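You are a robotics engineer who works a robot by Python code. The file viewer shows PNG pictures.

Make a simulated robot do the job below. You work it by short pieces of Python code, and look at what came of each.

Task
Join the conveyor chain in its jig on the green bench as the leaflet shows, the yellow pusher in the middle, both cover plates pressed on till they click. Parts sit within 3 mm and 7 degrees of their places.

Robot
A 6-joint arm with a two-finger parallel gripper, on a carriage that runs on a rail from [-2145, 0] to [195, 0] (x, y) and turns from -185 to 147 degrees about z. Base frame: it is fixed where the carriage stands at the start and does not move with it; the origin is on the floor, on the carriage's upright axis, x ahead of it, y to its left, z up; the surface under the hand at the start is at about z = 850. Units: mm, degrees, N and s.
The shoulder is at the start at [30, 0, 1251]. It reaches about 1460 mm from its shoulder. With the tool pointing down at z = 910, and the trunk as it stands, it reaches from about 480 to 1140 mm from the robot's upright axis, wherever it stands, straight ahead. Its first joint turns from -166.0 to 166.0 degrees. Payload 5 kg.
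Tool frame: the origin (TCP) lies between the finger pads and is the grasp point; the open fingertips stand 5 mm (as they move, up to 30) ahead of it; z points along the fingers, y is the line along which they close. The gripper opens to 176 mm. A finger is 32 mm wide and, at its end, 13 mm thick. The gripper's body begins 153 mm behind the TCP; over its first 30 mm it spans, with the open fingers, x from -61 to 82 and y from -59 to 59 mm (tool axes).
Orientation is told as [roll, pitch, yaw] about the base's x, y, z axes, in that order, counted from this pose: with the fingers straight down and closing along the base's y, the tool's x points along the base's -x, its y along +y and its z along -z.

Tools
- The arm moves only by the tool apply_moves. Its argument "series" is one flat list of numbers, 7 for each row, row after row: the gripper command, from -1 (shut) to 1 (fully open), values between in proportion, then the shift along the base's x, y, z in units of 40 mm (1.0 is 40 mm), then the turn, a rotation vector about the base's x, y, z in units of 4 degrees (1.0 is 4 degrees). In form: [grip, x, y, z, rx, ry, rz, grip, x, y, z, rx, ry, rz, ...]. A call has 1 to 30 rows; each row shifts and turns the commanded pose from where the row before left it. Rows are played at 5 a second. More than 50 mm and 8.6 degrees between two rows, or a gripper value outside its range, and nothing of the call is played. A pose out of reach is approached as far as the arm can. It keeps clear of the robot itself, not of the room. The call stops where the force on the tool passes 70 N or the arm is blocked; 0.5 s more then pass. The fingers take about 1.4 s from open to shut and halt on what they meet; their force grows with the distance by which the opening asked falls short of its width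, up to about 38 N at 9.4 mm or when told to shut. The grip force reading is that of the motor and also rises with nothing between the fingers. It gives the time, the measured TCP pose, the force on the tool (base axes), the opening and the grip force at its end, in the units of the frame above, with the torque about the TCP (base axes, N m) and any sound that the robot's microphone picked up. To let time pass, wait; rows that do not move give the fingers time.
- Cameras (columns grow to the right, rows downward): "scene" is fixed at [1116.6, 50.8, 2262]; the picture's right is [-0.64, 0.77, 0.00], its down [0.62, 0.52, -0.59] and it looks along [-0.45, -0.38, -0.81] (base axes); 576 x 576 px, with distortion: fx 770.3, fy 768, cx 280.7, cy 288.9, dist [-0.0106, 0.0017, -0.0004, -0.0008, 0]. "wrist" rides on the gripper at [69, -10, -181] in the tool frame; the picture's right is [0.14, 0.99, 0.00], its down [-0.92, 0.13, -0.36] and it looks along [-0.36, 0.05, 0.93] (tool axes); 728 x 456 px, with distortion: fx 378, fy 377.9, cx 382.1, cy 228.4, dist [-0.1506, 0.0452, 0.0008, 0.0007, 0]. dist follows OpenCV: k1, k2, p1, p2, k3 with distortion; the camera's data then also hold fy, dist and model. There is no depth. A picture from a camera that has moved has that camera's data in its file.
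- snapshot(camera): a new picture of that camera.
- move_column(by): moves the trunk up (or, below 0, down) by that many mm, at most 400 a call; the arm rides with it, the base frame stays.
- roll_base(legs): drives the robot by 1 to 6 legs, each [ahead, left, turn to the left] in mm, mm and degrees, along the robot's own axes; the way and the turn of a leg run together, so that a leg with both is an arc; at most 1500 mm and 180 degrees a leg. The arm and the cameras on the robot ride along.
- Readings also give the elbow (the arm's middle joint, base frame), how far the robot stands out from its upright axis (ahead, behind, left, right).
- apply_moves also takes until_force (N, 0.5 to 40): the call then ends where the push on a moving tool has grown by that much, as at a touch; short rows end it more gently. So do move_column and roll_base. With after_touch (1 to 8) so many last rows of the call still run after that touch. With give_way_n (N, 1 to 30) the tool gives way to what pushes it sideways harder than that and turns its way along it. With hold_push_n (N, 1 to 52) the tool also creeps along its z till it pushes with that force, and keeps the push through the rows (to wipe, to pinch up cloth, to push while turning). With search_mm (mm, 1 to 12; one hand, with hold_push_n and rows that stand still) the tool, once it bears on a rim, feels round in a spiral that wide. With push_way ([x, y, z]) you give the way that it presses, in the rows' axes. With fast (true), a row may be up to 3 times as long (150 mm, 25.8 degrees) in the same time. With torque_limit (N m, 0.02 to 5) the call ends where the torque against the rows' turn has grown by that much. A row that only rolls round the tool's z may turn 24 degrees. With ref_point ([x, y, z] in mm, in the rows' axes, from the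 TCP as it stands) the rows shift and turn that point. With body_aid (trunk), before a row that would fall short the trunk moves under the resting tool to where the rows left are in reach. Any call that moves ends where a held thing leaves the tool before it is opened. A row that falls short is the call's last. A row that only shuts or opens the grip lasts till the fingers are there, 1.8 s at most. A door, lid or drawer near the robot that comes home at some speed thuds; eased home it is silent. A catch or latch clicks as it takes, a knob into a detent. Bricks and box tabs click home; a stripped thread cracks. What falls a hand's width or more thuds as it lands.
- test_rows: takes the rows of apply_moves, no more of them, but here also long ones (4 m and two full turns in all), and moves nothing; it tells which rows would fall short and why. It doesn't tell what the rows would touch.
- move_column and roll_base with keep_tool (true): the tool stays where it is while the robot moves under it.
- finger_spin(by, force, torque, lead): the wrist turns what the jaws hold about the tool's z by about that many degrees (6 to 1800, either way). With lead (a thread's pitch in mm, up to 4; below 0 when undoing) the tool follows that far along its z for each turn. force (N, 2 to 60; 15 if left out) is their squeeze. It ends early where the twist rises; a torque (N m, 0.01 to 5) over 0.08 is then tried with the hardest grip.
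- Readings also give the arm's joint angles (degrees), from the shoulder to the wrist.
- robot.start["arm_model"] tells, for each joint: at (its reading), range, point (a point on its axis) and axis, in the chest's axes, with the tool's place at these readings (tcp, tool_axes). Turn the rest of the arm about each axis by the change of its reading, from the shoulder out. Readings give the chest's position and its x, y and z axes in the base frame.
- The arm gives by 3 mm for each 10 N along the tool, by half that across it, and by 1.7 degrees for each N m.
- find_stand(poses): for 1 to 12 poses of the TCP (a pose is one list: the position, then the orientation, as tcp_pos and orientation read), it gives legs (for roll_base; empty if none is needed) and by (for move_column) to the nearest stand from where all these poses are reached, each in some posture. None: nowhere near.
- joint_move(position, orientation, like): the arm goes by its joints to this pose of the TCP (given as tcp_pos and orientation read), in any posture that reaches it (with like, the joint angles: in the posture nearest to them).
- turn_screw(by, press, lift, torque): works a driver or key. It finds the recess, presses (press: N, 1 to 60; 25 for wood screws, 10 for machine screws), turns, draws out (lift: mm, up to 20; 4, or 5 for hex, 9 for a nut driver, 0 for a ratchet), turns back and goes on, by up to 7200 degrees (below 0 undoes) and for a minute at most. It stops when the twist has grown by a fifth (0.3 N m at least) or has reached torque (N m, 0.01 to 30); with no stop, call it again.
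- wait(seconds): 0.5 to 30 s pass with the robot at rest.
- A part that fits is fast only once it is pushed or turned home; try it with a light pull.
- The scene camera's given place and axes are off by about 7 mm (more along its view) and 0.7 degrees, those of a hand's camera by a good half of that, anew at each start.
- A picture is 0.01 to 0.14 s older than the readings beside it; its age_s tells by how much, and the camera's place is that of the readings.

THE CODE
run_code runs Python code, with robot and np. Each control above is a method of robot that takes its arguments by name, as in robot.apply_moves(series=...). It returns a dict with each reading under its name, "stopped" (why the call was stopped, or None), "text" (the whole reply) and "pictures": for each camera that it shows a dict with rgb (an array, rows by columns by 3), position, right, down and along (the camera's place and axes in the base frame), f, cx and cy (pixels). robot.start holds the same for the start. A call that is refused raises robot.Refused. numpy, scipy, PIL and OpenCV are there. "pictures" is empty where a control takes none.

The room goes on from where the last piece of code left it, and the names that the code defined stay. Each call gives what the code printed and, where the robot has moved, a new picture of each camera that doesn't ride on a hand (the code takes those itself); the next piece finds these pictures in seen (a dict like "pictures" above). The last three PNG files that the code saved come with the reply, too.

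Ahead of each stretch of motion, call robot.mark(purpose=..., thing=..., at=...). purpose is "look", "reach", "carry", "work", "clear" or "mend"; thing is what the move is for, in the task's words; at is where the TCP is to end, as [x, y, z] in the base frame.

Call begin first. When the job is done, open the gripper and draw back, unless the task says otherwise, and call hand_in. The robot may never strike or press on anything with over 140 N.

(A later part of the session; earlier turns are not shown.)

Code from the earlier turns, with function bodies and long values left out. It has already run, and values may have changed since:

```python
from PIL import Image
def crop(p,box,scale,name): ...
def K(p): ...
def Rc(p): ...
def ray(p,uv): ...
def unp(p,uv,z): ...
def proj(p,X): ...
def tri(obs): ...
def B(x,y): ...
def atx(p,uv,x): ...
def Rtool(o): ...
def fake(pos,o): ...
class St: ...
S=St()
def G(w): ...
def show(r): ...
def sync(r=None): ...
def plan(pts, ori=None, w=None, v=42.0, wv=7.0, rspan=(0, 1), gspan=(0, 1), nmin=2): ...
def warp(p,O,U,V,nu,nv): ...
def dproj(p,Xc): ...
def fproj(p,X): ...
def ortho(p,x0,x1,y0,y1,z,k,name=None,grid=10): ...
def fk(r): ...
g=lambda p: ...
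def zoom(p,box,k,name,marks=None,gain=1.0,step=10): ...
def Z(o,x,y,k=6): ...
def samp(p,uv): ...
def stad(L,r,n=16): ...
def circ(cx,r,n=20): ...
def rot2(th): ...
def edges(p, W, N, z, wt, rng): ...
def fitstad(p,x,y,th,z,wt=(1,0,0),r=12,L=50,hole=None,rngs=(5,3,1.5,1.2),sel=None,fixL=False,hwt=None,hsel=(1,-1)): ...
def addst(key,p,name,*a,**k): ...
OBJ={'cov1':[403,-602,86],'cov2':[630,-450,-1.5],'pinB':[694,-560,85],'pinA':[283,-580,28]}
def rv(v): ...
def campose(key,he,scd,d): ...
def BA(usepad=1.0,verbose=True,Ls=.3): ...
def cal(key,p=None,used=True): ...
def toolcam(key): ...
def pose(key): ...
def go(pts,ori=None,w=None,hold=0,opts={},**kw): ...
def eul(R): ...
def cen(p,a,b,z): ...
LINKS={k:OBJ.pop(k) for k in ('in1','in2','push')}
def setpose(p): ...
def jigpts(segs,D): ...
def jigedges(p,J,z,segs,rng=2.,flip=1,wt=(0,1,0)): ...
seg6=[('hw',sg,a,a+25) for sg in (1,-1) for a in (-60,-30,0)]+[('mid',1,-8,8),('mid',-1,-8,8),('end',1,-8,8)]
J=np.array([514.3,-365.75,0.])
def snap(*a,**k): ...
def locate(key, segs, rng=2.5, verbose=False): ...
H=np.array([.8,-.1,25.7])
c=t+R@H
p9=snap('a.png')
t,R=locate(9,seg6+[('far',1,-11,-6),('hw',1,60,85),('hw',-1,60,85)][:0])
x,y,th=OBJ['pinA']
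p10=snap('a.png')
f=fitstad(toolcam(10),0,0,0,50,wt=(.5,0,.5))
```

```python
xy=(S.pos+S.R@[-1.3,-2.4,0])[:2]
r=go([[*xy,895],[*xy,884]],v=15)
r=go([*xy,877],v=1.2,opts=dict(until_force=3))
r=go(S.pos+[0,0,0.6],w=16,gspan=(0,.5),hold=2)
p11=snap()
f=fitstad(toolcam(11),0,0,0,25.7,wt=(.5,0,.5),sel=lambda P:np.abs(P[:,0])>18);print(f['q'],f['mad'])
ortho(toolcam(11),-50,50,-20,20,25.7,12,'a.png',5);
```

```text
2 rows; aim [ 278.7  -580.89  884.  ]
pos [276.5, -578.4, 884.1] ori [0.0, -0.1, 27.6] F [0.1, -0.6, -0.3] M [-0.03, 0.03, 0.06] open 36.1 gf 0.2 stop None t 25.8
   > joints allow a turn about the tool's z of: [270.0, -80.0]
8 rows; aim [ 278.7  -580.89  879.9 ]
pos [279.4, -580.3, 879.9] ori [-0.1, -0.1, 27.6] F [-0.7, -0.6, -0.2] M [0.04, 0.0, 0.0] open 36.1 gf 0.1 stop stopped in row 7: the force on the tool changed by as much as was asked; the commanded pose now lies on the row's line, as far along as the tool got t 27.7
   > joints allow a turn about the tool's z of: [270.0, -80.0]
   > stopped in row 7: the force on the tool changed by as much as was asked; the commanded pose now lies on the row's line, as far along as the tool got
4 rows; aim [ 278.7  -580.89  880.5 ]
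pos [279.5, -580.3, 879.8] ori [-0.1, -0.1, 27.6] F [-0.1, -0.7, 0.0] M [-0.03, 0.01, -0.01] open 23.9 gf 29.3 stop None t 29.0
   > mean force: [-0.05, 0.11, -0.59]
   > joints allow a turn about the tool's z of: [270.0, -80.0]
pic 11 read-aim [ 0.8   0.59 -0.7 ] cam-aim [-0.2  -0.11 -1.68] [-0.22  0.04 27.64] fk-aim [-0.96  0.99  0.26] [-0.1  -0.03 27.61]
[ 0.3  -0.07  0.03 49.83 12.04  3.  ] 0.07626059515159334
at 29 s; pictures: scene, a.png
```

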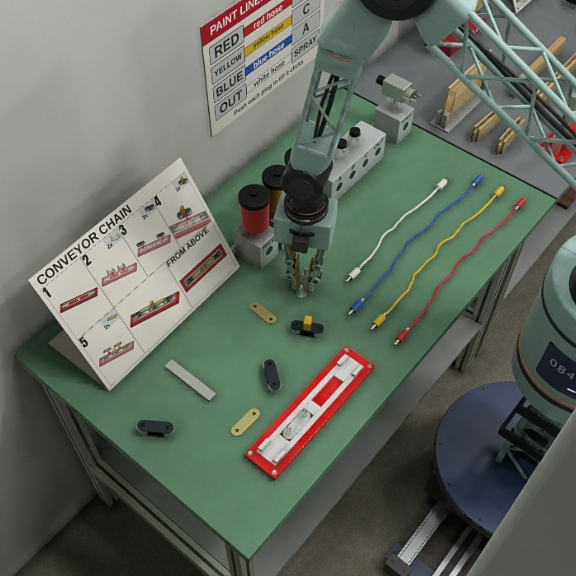

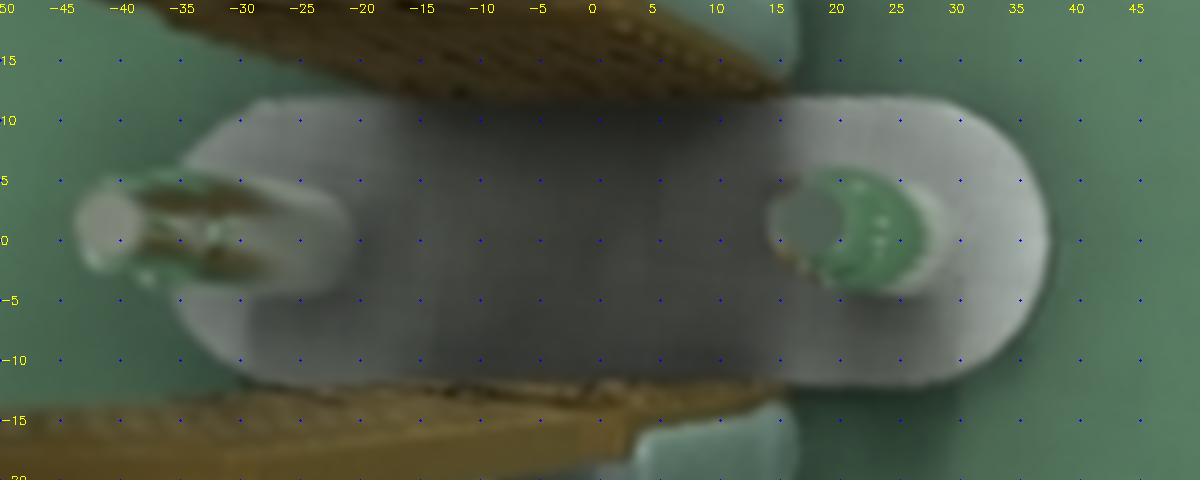

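```python
H=np.array([.25,-.07,25.7])
robot.mark(purpose='carry',thing='second pin plate into its pocket in the jig',at=[465,-366,894])
r=go([[*S.pos[:2],970],[465.2,-365.3,970],[465.2,-365.3,901]],(0,0,0),v=36,rspan=(.1,.8),hold=2)
p12=snap('a.png')
segL=[('hw',sg,a,a+20) for sg in (1,-1) for a in (-108,-88)]+[('far',-1,-8,8),('end',-1,-8,8),('mid',1,-10,-4),('mid',1,5,11)]
t,R=locate(12,segL,verbose=True);c=t+R@H;print(c,J[:2]+[-50,0]-c[:2])
ortho(toolcam(12),-50,50,-20,20,25.7,12,'b.png',5);
```

```text
17 rows; aim [ 465.2 -365.3  901. ]
pos [465.2, -365.0, 899.0] ori [0.0, -0.2, 0.0] F [-0.5, -0.2, -0.6] M [0.0, 0.02, -0.03] open 23.9 gf 29.6 stop None t 32.5
   > mean force: [-0.19, -0.21, -1.07]
   > joints allow a turn about the tool's z of: [220.0, -130.0]
pic 12 read-aim [ 0.   0.3 -2. ] cam-aim [ 1.6   1.12 -2.51] [-0.02 -0.16 -0.01] fk-aim [-0.42  1.78 -0.44] [ 0.02 -0.14  0.01]
[('hw', 1, np.float64(-0.05)), ('hw', 1, np.float64(-0.07)), ('hw', -1, np.float64(0.07)), ('hw', -1, np.float64(0.05)), ('far', -1, np.float64(0.44)), ('end', -1, np.float64(-1.12)), ('mid', 1, np.float64(0.04)), ('mid', 1, np.float64(-0.04))]
TCP [ 465.27 -365.01  898.24] ori [-0.01 -0.19 -0.07] d [-0.73 -0.43 -0.51  0.   -0.01 -0.07] true-aim [ 0.07  0.29 -2.76] maxres 1.118206857845621
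[ 465.1  -365.09  872.53] [-0.8  -0.66]
at 33 s; pictures: scene, a.png, b.png
```

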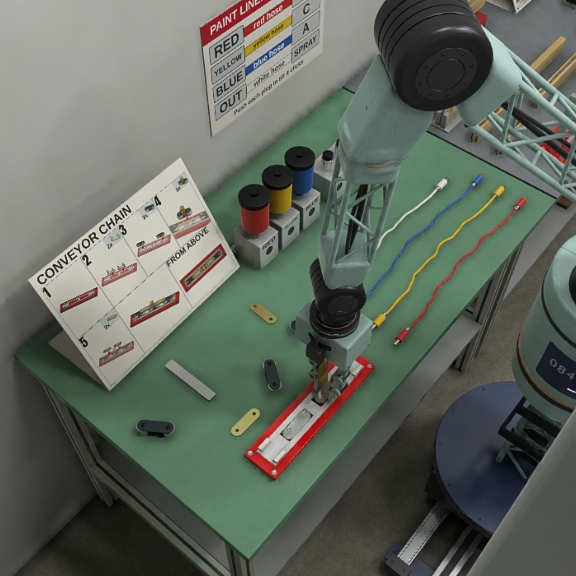

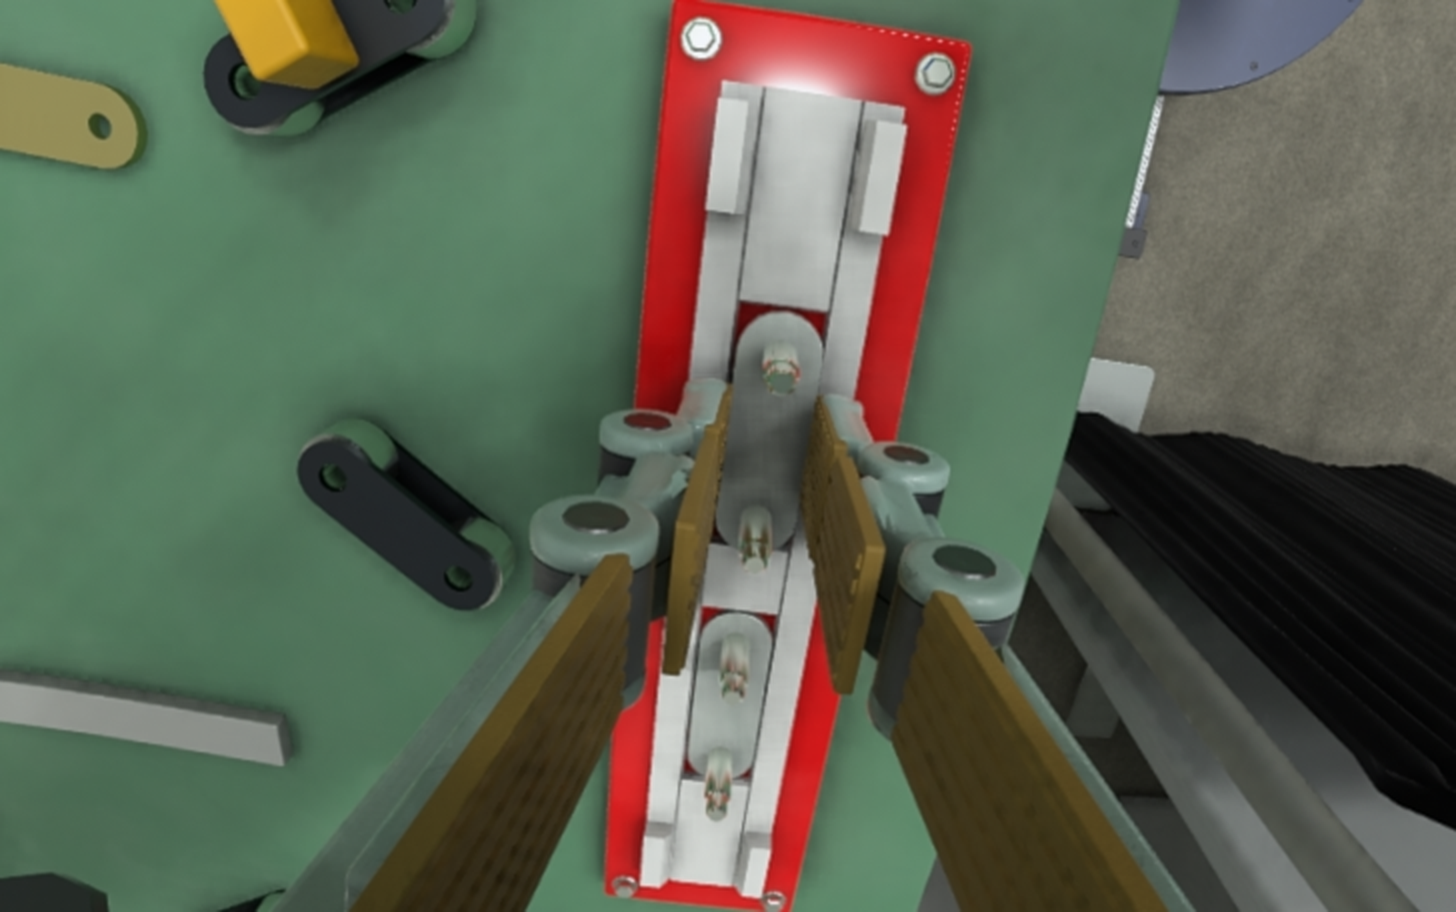

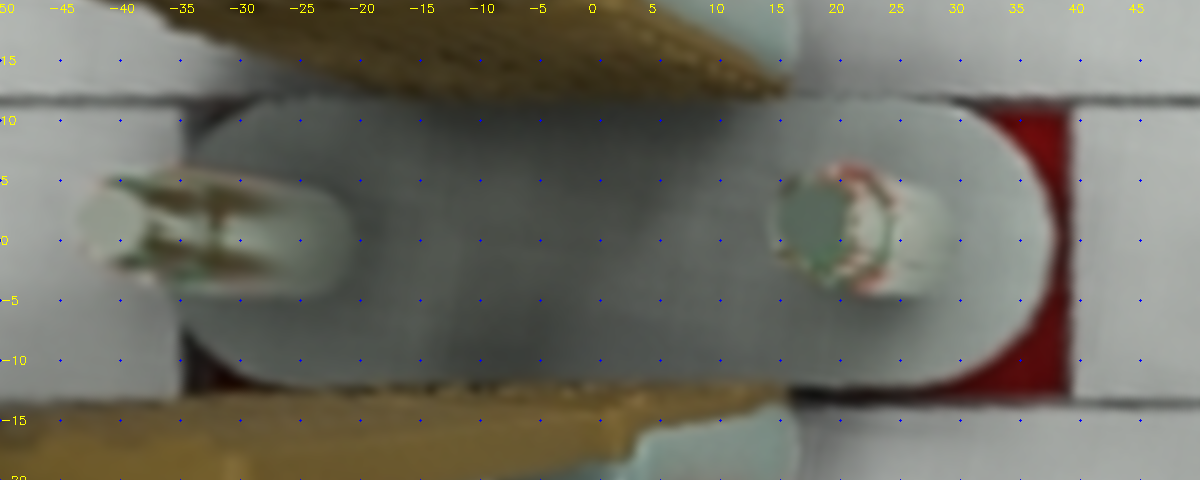

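```python
H=np.array([.8,-.07,25.7])
r=go([S.pos+[0,-.75,-1.5],S.pos+[0,-.75,-9]],v=1.2,opts=dict(until_force=3))
segL=[s_ for s_ in segL if s_[0]!='end']
p13=snap();t,R=locate(13,segL,verbose=True);c=t+R@H;print(c,J[:2]+[-50,0]-c[:2])
ortho(toolcam(13),-50,50,-20,20,25.7,12,'a.png',5);
```

```text
10 rows; aim [ 465.2  -366.05  895.  ]
pos [465.2, -364.5, 895.0] ori [0.0, -0.1, 0.0] F [-0.5, 0.6, -0.5] M [-0.03, -0.02, 0.01] open 23.9 gf 29.4 stop stopped in row 9: the force on the tool changed by as much as was asked; the commanded pose now lies on the row's line, as far along as the tool got t 34.9
   > joints allow a turn about the tool's z of: [220.0, -130.0]
   > stopped in row 9: the force on the tool changed by as much as was asked; the commanded pose now lies on the row's line, as far along as the tool got
pic 13 read-aim [ 0.    1.55 -0.  ] cam-aim [ 0.68 -0.38 -0.15] [-0.   -0.12  0.07] fk-aim [-0.55  0.14  0.92] [ 0.03 -0.15 -0.09]
[('hw', 1, np.float64(0.01)), ('hw', 1, np.float64(0.01)), ('hw', -1, np.float64(-0.01)), ('hw', -1, np.float64(-0.01)), ('far', -1, np.float64(-0.02)), ('mid', 1, np.float64(0.01)), ('mid', 1, np.float64(0.01))]
TCP [ 464.45 -366.62  894.17] ori [-0.   -0.11  0.04] d [-1.09 -1.15 -0.76 -0.    0.01  0.01] true-aim [-0.75 -0.57 -0.84] maxres 0.017805851697929143
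[ 463.7  -366.69  868.46] [0.6  0.94]
at 35 s; pictures: scene, a.png
```

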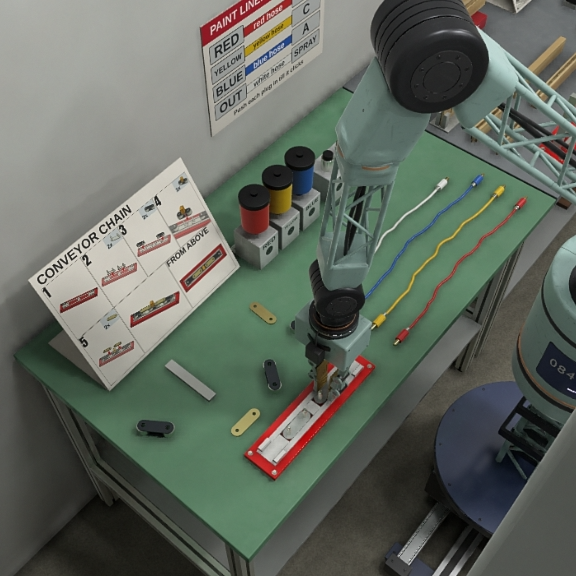

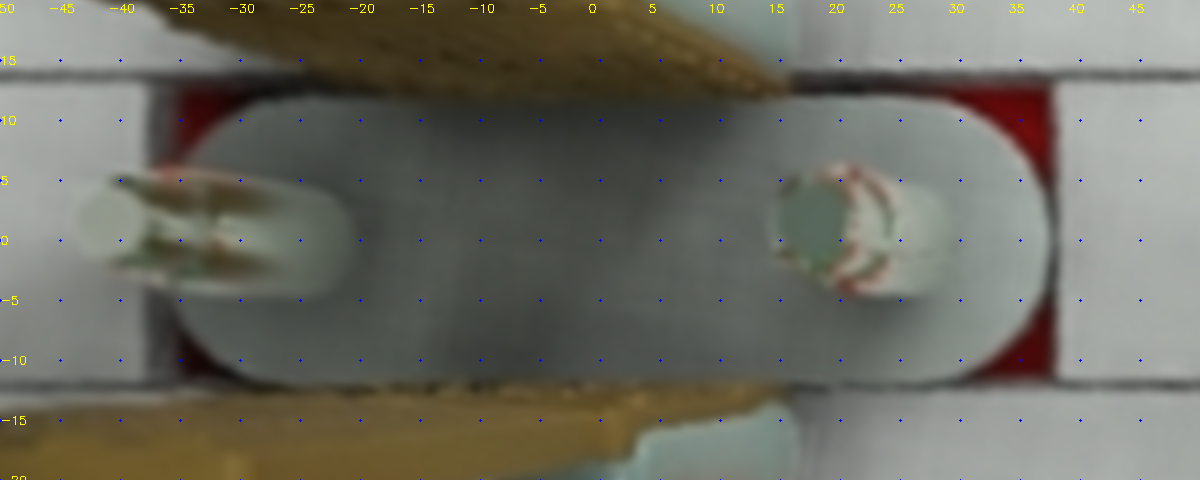

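```python
r=go(S.pos+[.5,.8,0],hold=2)
p14=snap();t,R=locate(14,segL,verbose=False);c=t+R@H;print(c,J[:2]+[-50,0]-c[:2])
ortho(toolcam(14),-50,50,-20,20,25.7,12,'a.png',5);
```

```text
4 rows; aim [ 465.7  -365.25  895.  ]
pos [464.9, -364.6, 894.8] ori [0.0, -0.2, 0.1] F [1.8, -0.2, 0.6] M [-0.01, -0.01, 0.0] open 23.9 gf 29.3 stop None t 35.7
   > mean force: [1.93, -0.36, 0.39]
   > joints allow a turn about the tool's z of: [220.0, -130.0]
pic 14 read-aim [-0.8   0.65 -0.2 ] cam-aim [ 0.11 -1.39 -0.35] [-0.13 -0.23  0.06] fk-aim [-0.54  0.19  0.76] [-0.05 -0.22  0.11]
TCP [ 464.35 -366.16  894.1 ] ori [-0.06 -0.2  -0.06] d [-1.01 -0.54 -0.63  0.    0.01 -0.14] true-aim [-1.35 -0.91 -0.9 ] maxres 0.04571406998291039
[ 463.64 -366.26  868.4 ] [0.66 0.51]
at 36 s; pictures: scene, a.png
```

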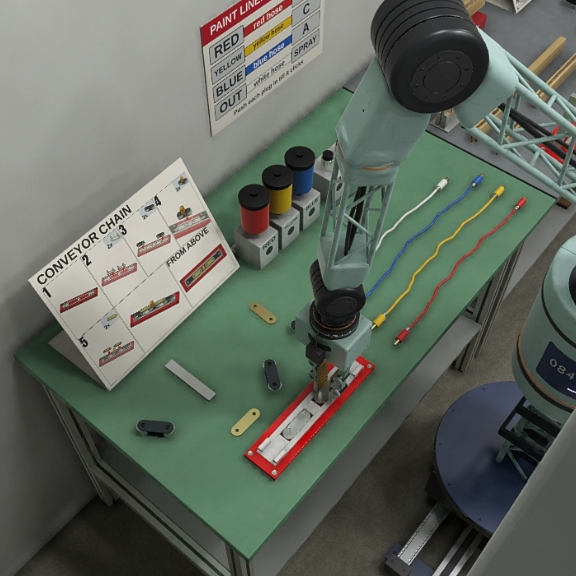

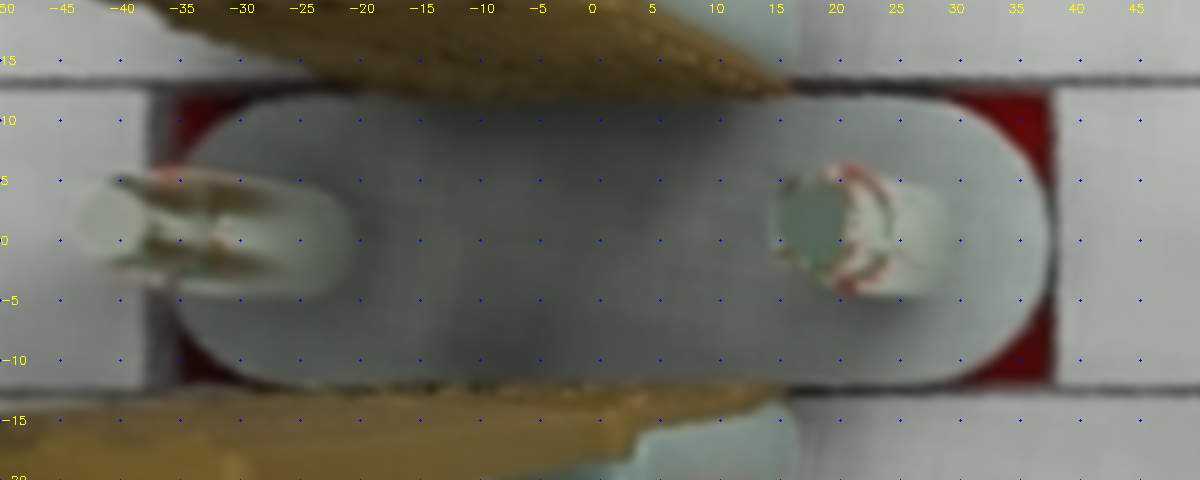

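```python
r=go(S.pos+[.5,.4,0],hold=1)
p15=snap();t,R=locate(15,segL,verbose=False);c=t+R@H;e=J[:2]+[-50,0]-c[:2];print(c,e)
if np.abs(e).max()<.6:
    robot.mark(purpose='clear',thing='second pin plate',at=[466,-365,932])
    r=go(S.pos,w=38,gspan=(0,.5),hold=1)
    r=go(S.pos+[0,0,37],v=20,hold=2)
    p16=snap('a.png');t,R=locate(16,segL)
    ortho(cal(16),410,630,-400,-330,865,6.5,'b.png',10);
```

```text
3 rows; aim [ 466.2  -364.85  895.  ]
pos [464.8, -364.5, 894.8] ori [0.0, -0.2, 0.1] F [1.6, -0.3, -0.2] M [-0.02, -0.05, 0.0] open 23.9 gf 29.4 stop None t 36.4
   > joints allow a turn about the tool's z of: [220.0, -130.0]
pic 15 read-aim [-1.4   0.35 -0.2 ] cam-aim [-0.43 -1.71 -0.32] [-0.14 -0.25  0.06] fk-aim [-2.07  0.73  0.61] [ 0.03 -0.15  0.11]
TCP [ 464.33 -366.03  894.11] ori [-0.07 -0.21  0.  ] d [-0.96 -0.5  -0.63 -0.    0.01 -0.08] true-aim [-1.87 -1.18 -0.89] maxres 0.038964852585685605
[ 463.62 -366.13  868.41] [0.68 0.38]
at 36 s; pictures: scene
```

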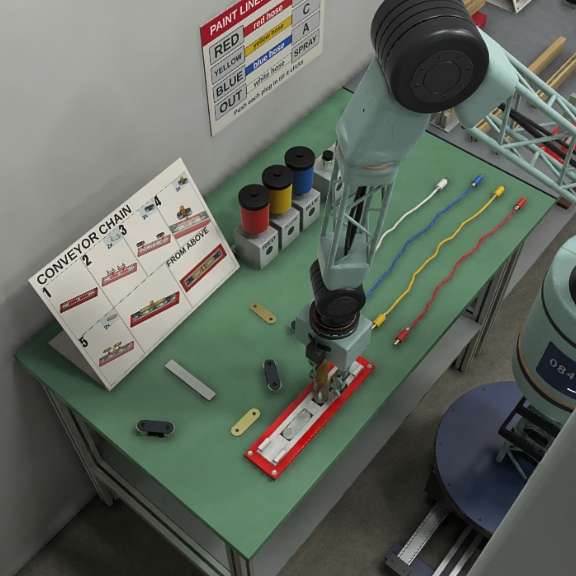

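```python
robot.mark(purpose='clear',thing='second pin plate',at=[466,-365,932])
r=go(S.pos,w=38,gspan=(0,.5),hold=1)
r=go(S.pos+[0,0,37],v=20,hold=2)
p16=snap('a.png');t,R=locate(16,segL)
ortho(cal(16),410,630,-400,-330,865,6.5,'b.png',10);
WL=(0,-1,1)
for k in (6,9,12,16,3,4,1):
    for z in (870,):
        f=fitstad(cal(k),*LINKS['in1'],z,wt=WL,rngs=(4,2.5,1.5,1.2),hole=4.5);print(k,z,f['q'],f['mad'])
```

```text
3 rows; aim [ 466.2  -364.85  895.  ]
pos [463.5, -363.6, 894.9] ori [0.0, -0.1, 0.0] F [0.3, 0.0, 3.5] M [-0.01, 0.05, 0.04] open 38.0 gf 0.1 stop None t 37.6
   > mean force: [0.7, -0.34, 2.89]
   > joints allow a turn about the tool's z of: [220.0, -130.0]
4 rows; aim [ 466.2  -364.85  932.  ]
pos [465.7, -362.6, 932.3] ori [0.0, -0.2, 0.1] F [0.2, -0.2, 0.0] M [0.01, 0.02, -0.03] open 38.0 gf 0.1 stop None t 38.6
   > mean force: [0.04, 0.27, 0.8]
   > joints allow a turn about the tool's z of: [210.0, -130.0]
pic 16 read-aim [-0.5   2.25  0.3 ] cam-aim [-0.93  0.95  0.2 ] [-0.13 -0.19  0.08] fk-aim [-0.74  2.13  1.89] [-0.04 -0.22  0.11]
TCP [ 464.67 -364.28  931.79] ori [-0.06 -0.2   0.03] d [-0.82 -1.03 -0.47  0.   -0.01 -0.06] true-aim [-1.53  0.57 -0.22] maxres 0.0641022877121955
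6 870 [ 510.09 -477.63   53.59   50.45   12.39    4.5 ] 0.09154642101912991
9 870 [ 510.06 -477.3    53.59   50.11   12.45    4.43] 0.16062366140995588
12 870 [ 510.36 -477.09   53.21   49.69   13.27    4.37] 0.1159229701361042
16 870 [ 510.24 -477.62   53.31   49.64   12.95    4.38] 0.10193833121401674
3 870 [ 509.48 -477.24   53.31   50.07   12.77    4.11] 0.17358400732658463
4 870 [ 510.23 -477.02   53.3    49.8    13.76    4.04] 0.19320129719666457
1 870 [ 509.87 -477.81   53.79   51.81   12.3     4.61] 0.09842036729302706
at 39 s; pictures: scene, a.png, b.png
```

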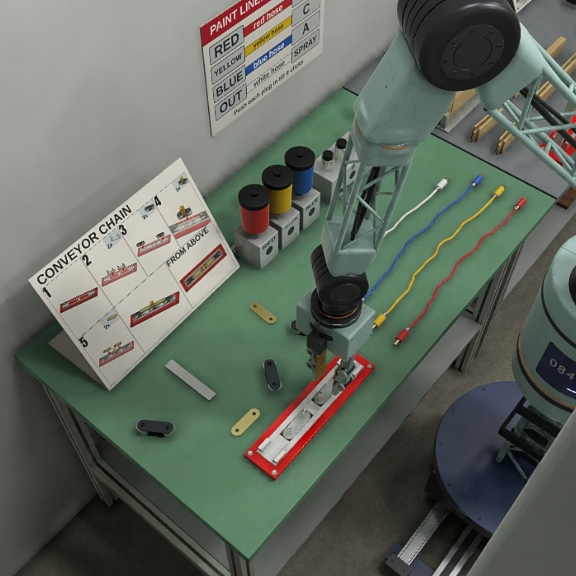

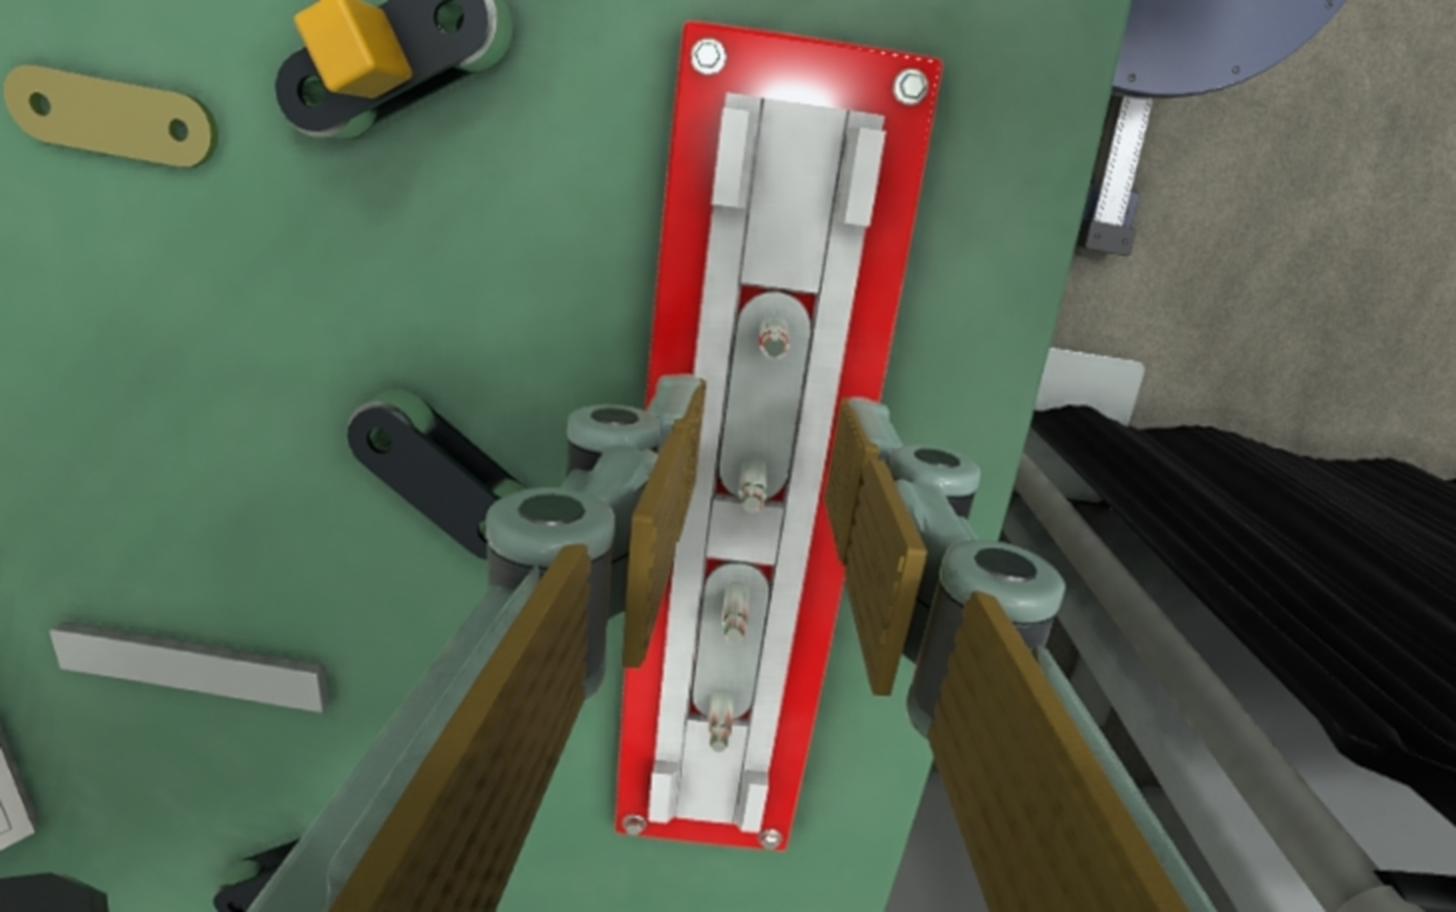

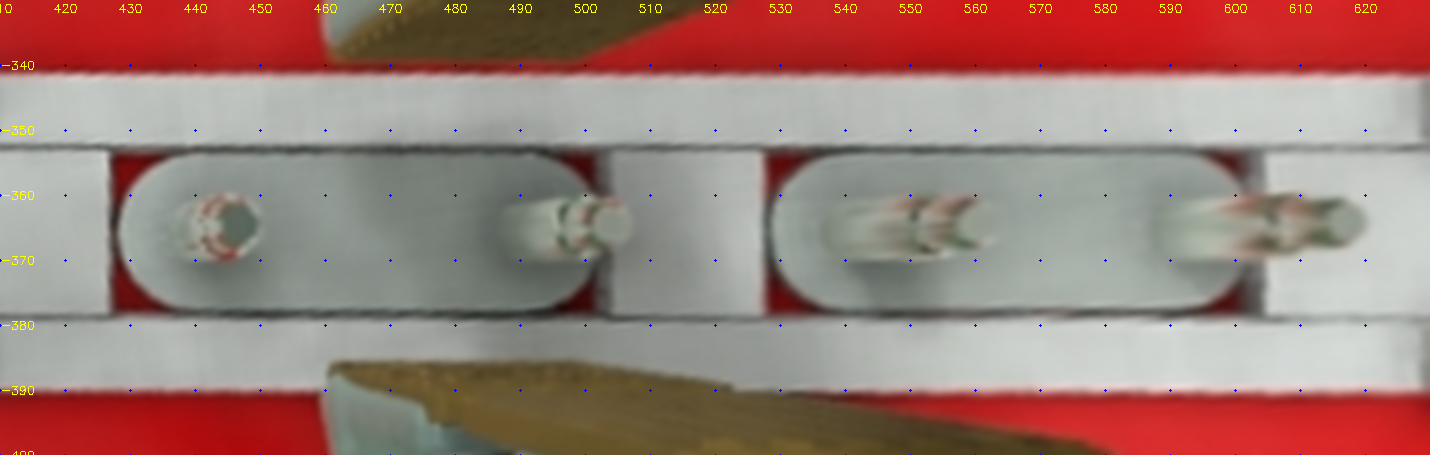

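```python
Image.fromarray(np.hstack([zoom(p12,(295,365,405,456),6,None),zoom(p9,(315,255,425,346),6,None)])).save('a.png')
zoom(p10,(335,335,465,425),10,'b.png',gain=1.6)
Image.fromarray(np.vstack([ortho(cal(k),590,690,-395,-335,875,7,None,5) for k in (9,12,16)])).save('c.png')
print([cal(k)['position'] for k in (9,12,16)])
```

```text
[array([ 491.92, -378.15, 1110.65]), array([ 391.88, -375.4 , 1077.18]), array([ 391.23, -374.61, 1110.72])]
at 39 s; pictures: a.png, b.png, c.png
```

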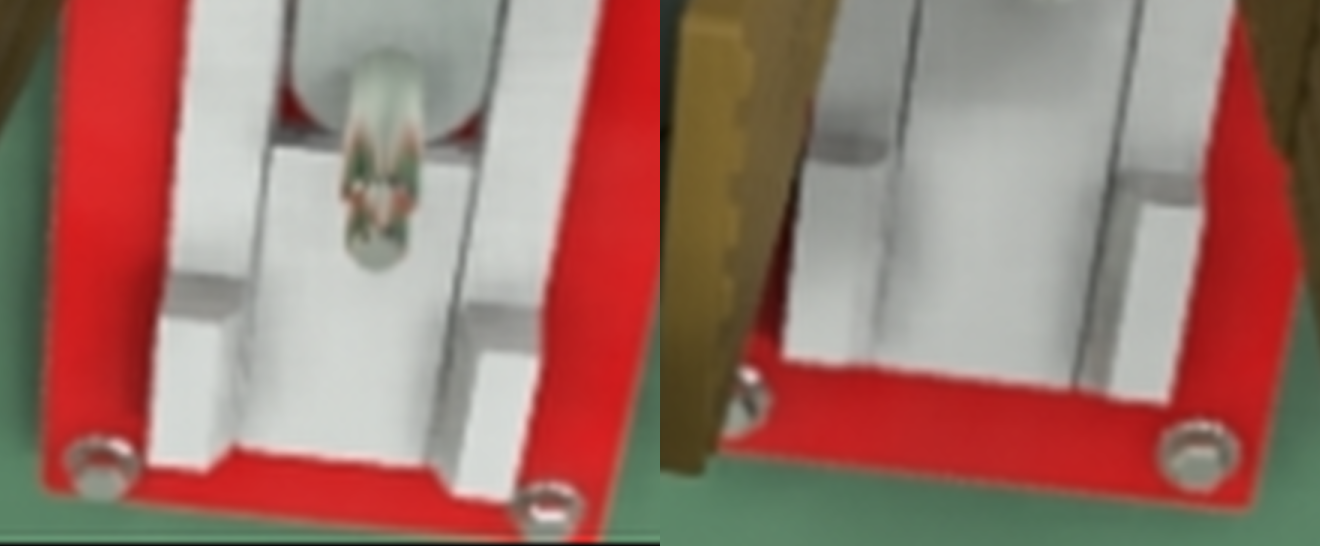

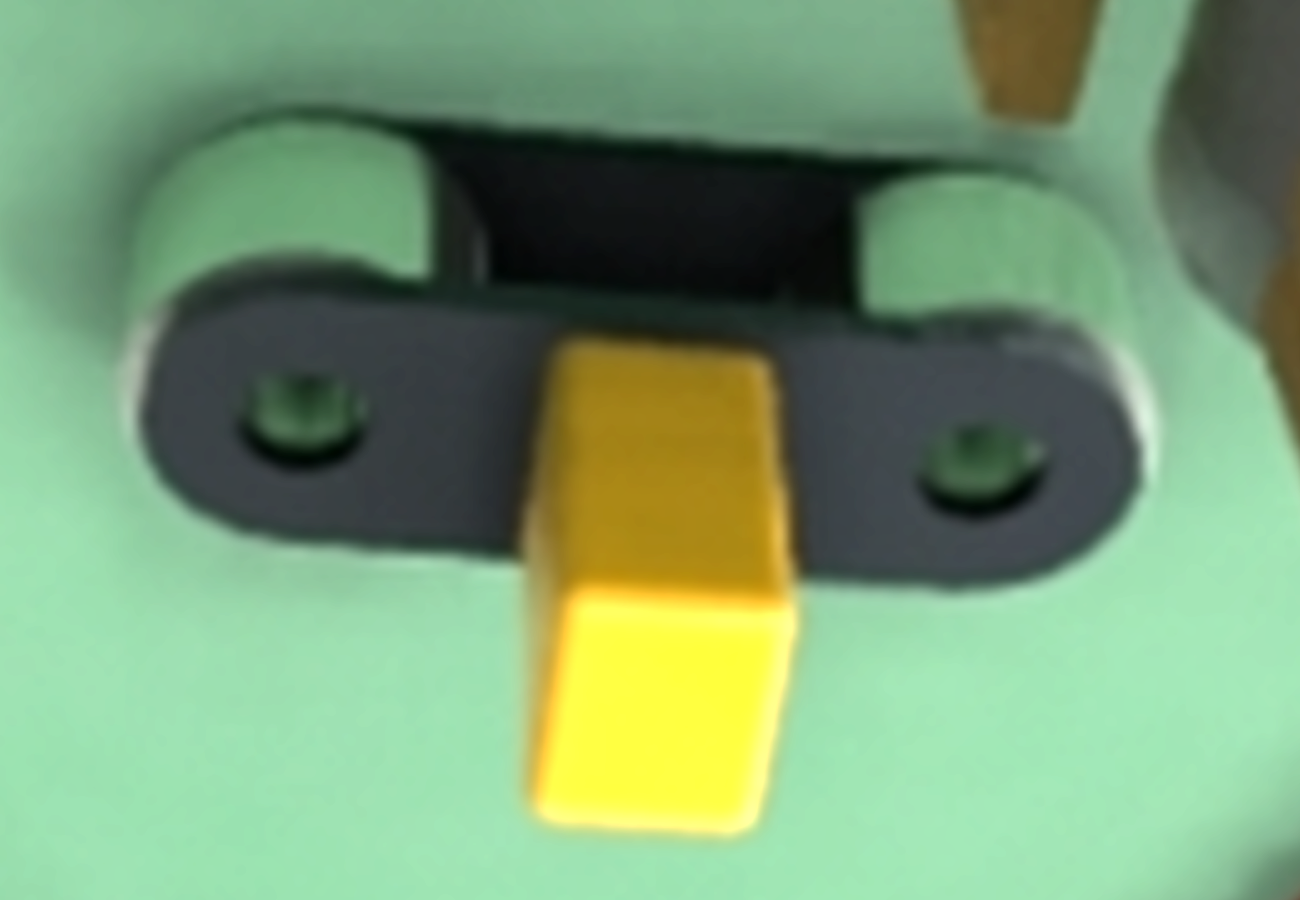

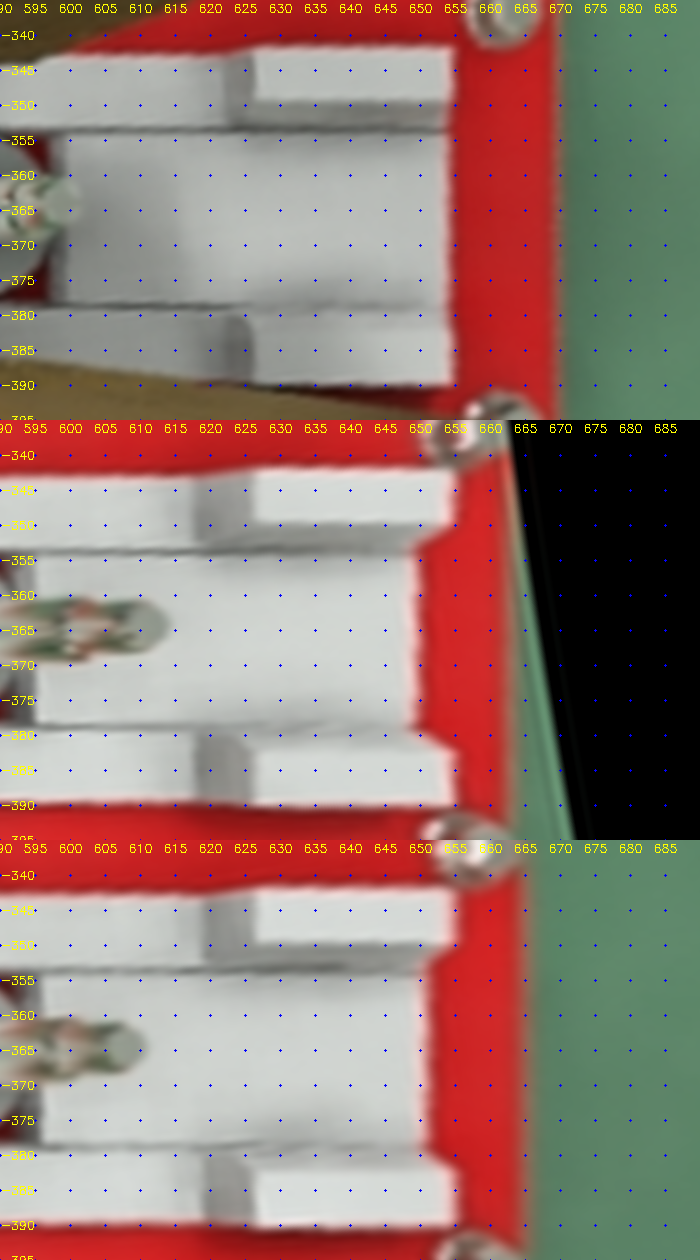

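```python
x,y,th=510.1,-477.4,53.4
robot.mark(purpose='reach',thing='first black inner link',at=[510,-477,891])
r=go([S.pos+[5,-20,10],[x+.6,y,945],[x+.6,y,908]],(0,0,th),w=40,wv=8,hold=2,rspan=(0,.9))
p17=snap('a.png')
z=p17['tcp'][2]-870
f=fitstad(toolcam(17),0,0,0,z,wt=WL,rngs=(4,2.5,1.5,1.2),hole=4.5);print(z,f['q'],f['mad'])
ortho(toolcam(17),-50,50,-20,20,z,12,'b.png',5);
```

```text
12 rows; aim [ 510.7 -477.4  908. ]
pos [509.1, -478.3, 906.7] ori [0.0, -0.3, 53.1] F [0.6, -0.9, 0.8] M [0.02, 0.0, 0.0] open 38.0 gf 0.0 stop None t 41.0
   > mean force: [0.07, 0.6, 0.04]
   > joints allow a turn about the tool's z of: [270.0, -70.0]
pic 17 read-aim [-1.6 -0.9 -1.3] cam-aim [-0.79  0.47 -0.63] [-0.02 -0.23 53.2 ] fk-aim [-1.42  0.83  0.26] [ 0.06 -0.28 53.24]
37.03581778054115 [-1.29  0.08 -0.24 52.12 12.19  4.24] 0.11889052306229964
at 41 s; pictures: scene, a.png, b.png
```

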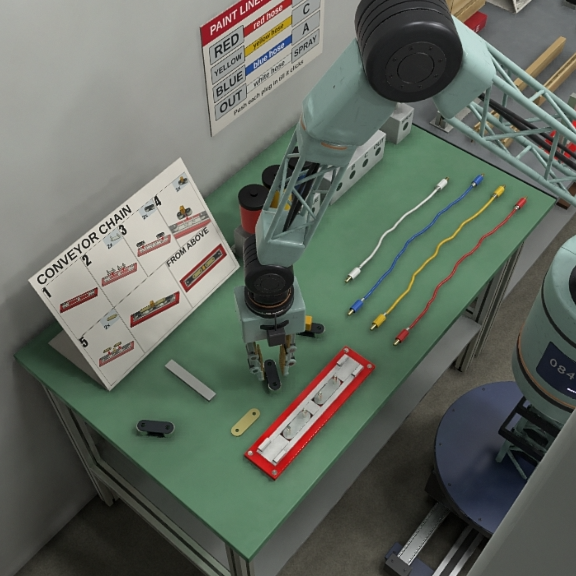

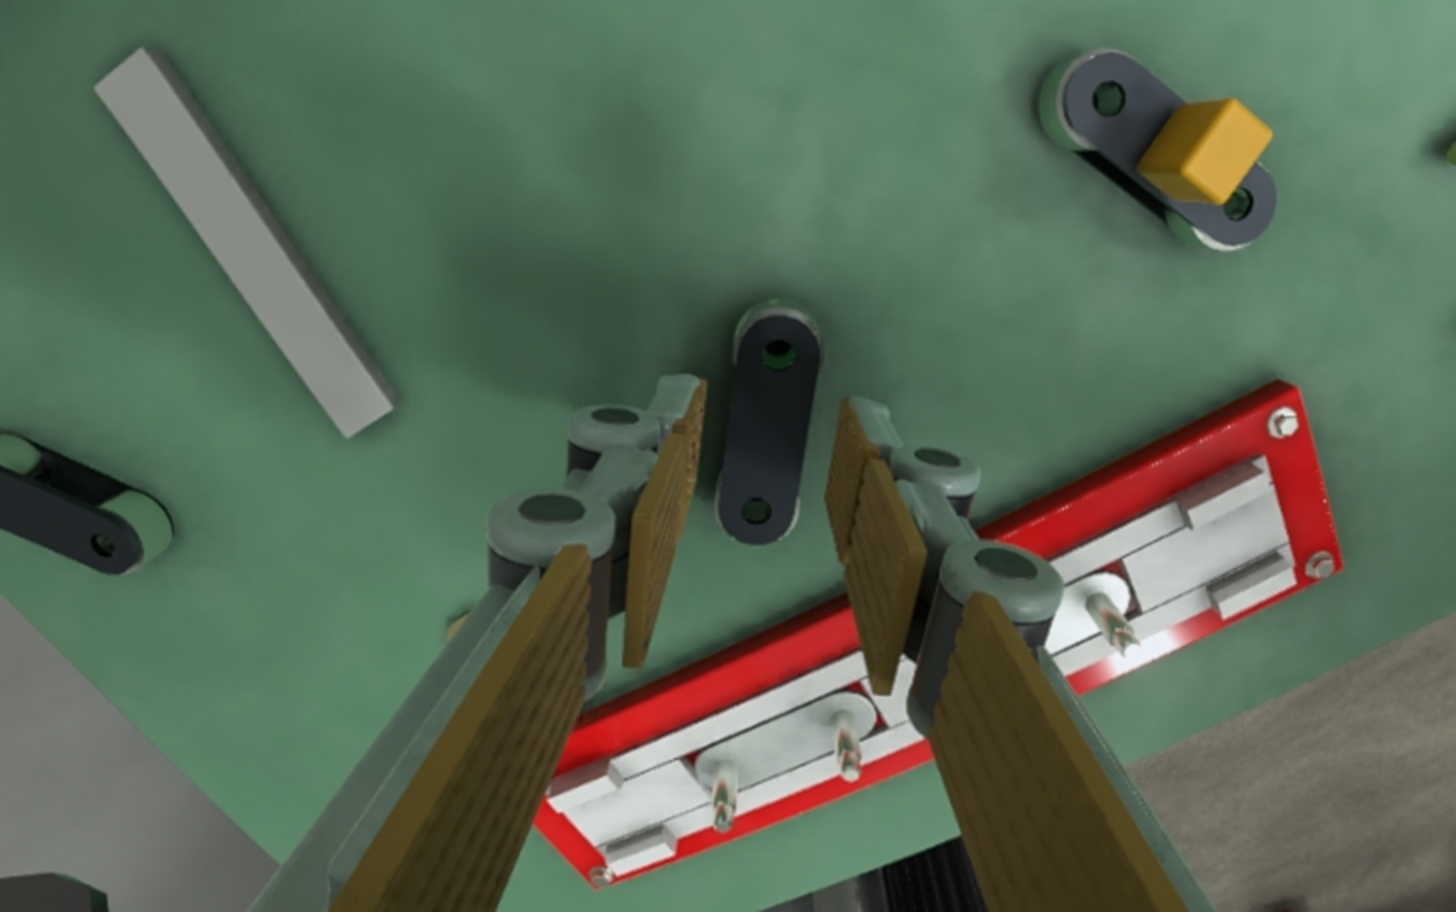

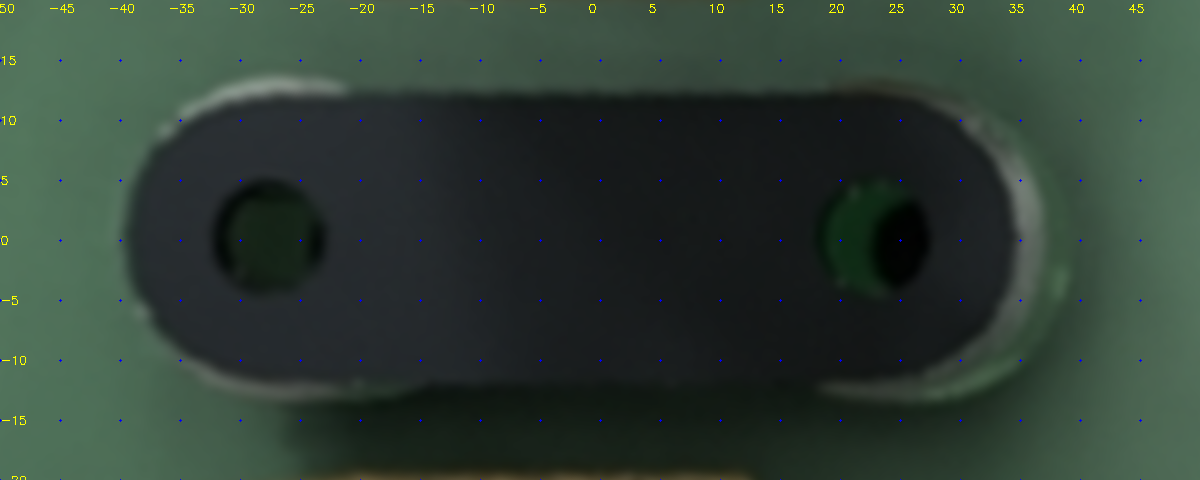

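```python
xy=(S.pos+S.R@[-2.0,.15,0])[:2]
r=go([[*xy,900],[*xy,891.8]],v=10)
r=go(S.pos,w=15,gspan=(0,.5),hold=2)
p18=snap()
def fitlink(key,z,x=0,show=None):
    p=toolcam(key)
    f=fitstad(p,x,0,0,z,wt=(0,-1,0),rngs=(2.5,1.5,1,.8));print('link',z,f['q'],f['mad'])
    if show: ortho(p,-50,50,-20,20,z,12,show,5)
    return f['q']
fitlink(18,20,show='a.png');
```

```text
2 rows; aim [ 511.77 -475.7   891.8 ]
pos [511.3, -474.1, 891.0] ori [0.1, -0.3, 53.1] F [-0.4, 0.5, -0.8] M [-0.06, -0.04, 0.03] open 38.0 gf 0.1 stop None t 41.9
   > joints allow a turn about the tool's z of: [270.0, -70.0]
4 rows; aim [ 511.77 -475.7   891.8 ]
pos [511.6, -474.4, 890.9] ori [0.0, -0.2, 53.1] F [-0.1, -0.2, -0.4] M [0.01, -0.03, 0.06] open 23.7 gf 29.2 stop None t 43.2
   > mean force: [-0.17, 0.08, 0.12]
   > joints allow a turn about the tool's z of: [270.0, -70.0]
pic 18 read-aim [-0.17  1.3  -0.9 ] cam-aim [ 0.46 -0.21 -0.76] [-0.09 -0.13 53.18] fk-aim [-1.04  0.4   1.1 ] [-0.02 -0.19 53.23]
link 20 [ 0.71 -0.06  0.01 50.58 11.8   3.  ] 0.09914170437562309
at 43 s; pictures: scene, a.png
```

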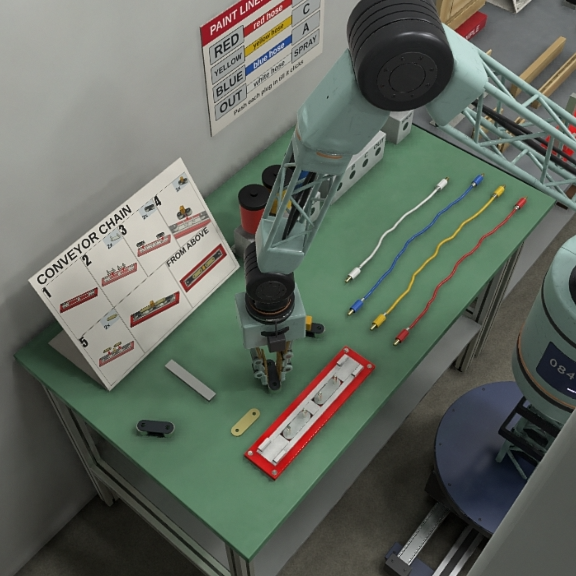

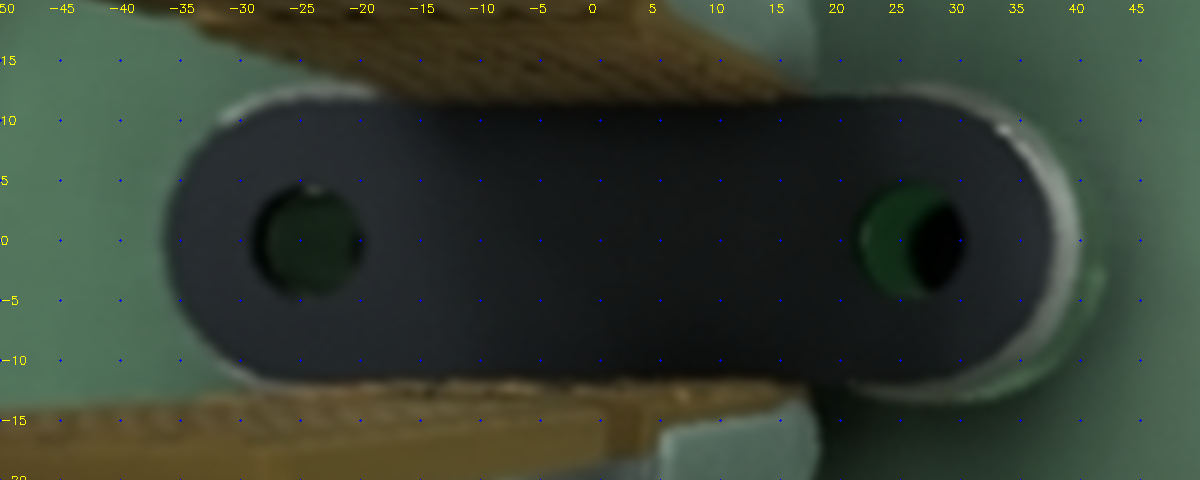

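```python
Image.fromarray(np.vstack([ortho(cal(k),425,605,-380,-350,895,8,None,5) for k in (9,12,16,17,18)])).save('c.png')
robot.mark(purpose='carry',thing='first black inner link onto its pin in the jig',at=[415,-366,908])
r=go([[*S.pos[:2],965],[415.8,-365.5,975],[415.8,-365.5,943]],(0,0,0),v=30,wv=8,rspan=(.1,.85),hold=2)
p19=snap('a.png')
fitlink(19,19.5,show='b.png');
```

```text
14 rows; aim [ 415.8 -365.5  943. ]
pos [414.7, -364.6, 943.5] ori [0.1, 0.1, 0.1] F [-0.2, -0.6, -2.5] M [-0.02, 0.0, -0.02] open 23.7 gf 29.8 stop None t 46.1
   > mean force: [0.14, -0.22, -1.89]
   > joints allow a turn about the tool's z of: [220.0, -130.0]
pic 19 read-aim [-1.1  0.9  0.5] cam-aim [ 0.24  0.45 -0.47] [ 0.2  -0.08  0.02] fk-aim [-0.78  0.8   1.1 ] [ 0.13 -0.12  0.01]
link 19.5 [ 0.77 -0.05 -0.05 49.99 11.86  3.  ] 0.11007383019459915
at 46 s; pictures: scene, c.png, a.png, b.png
```

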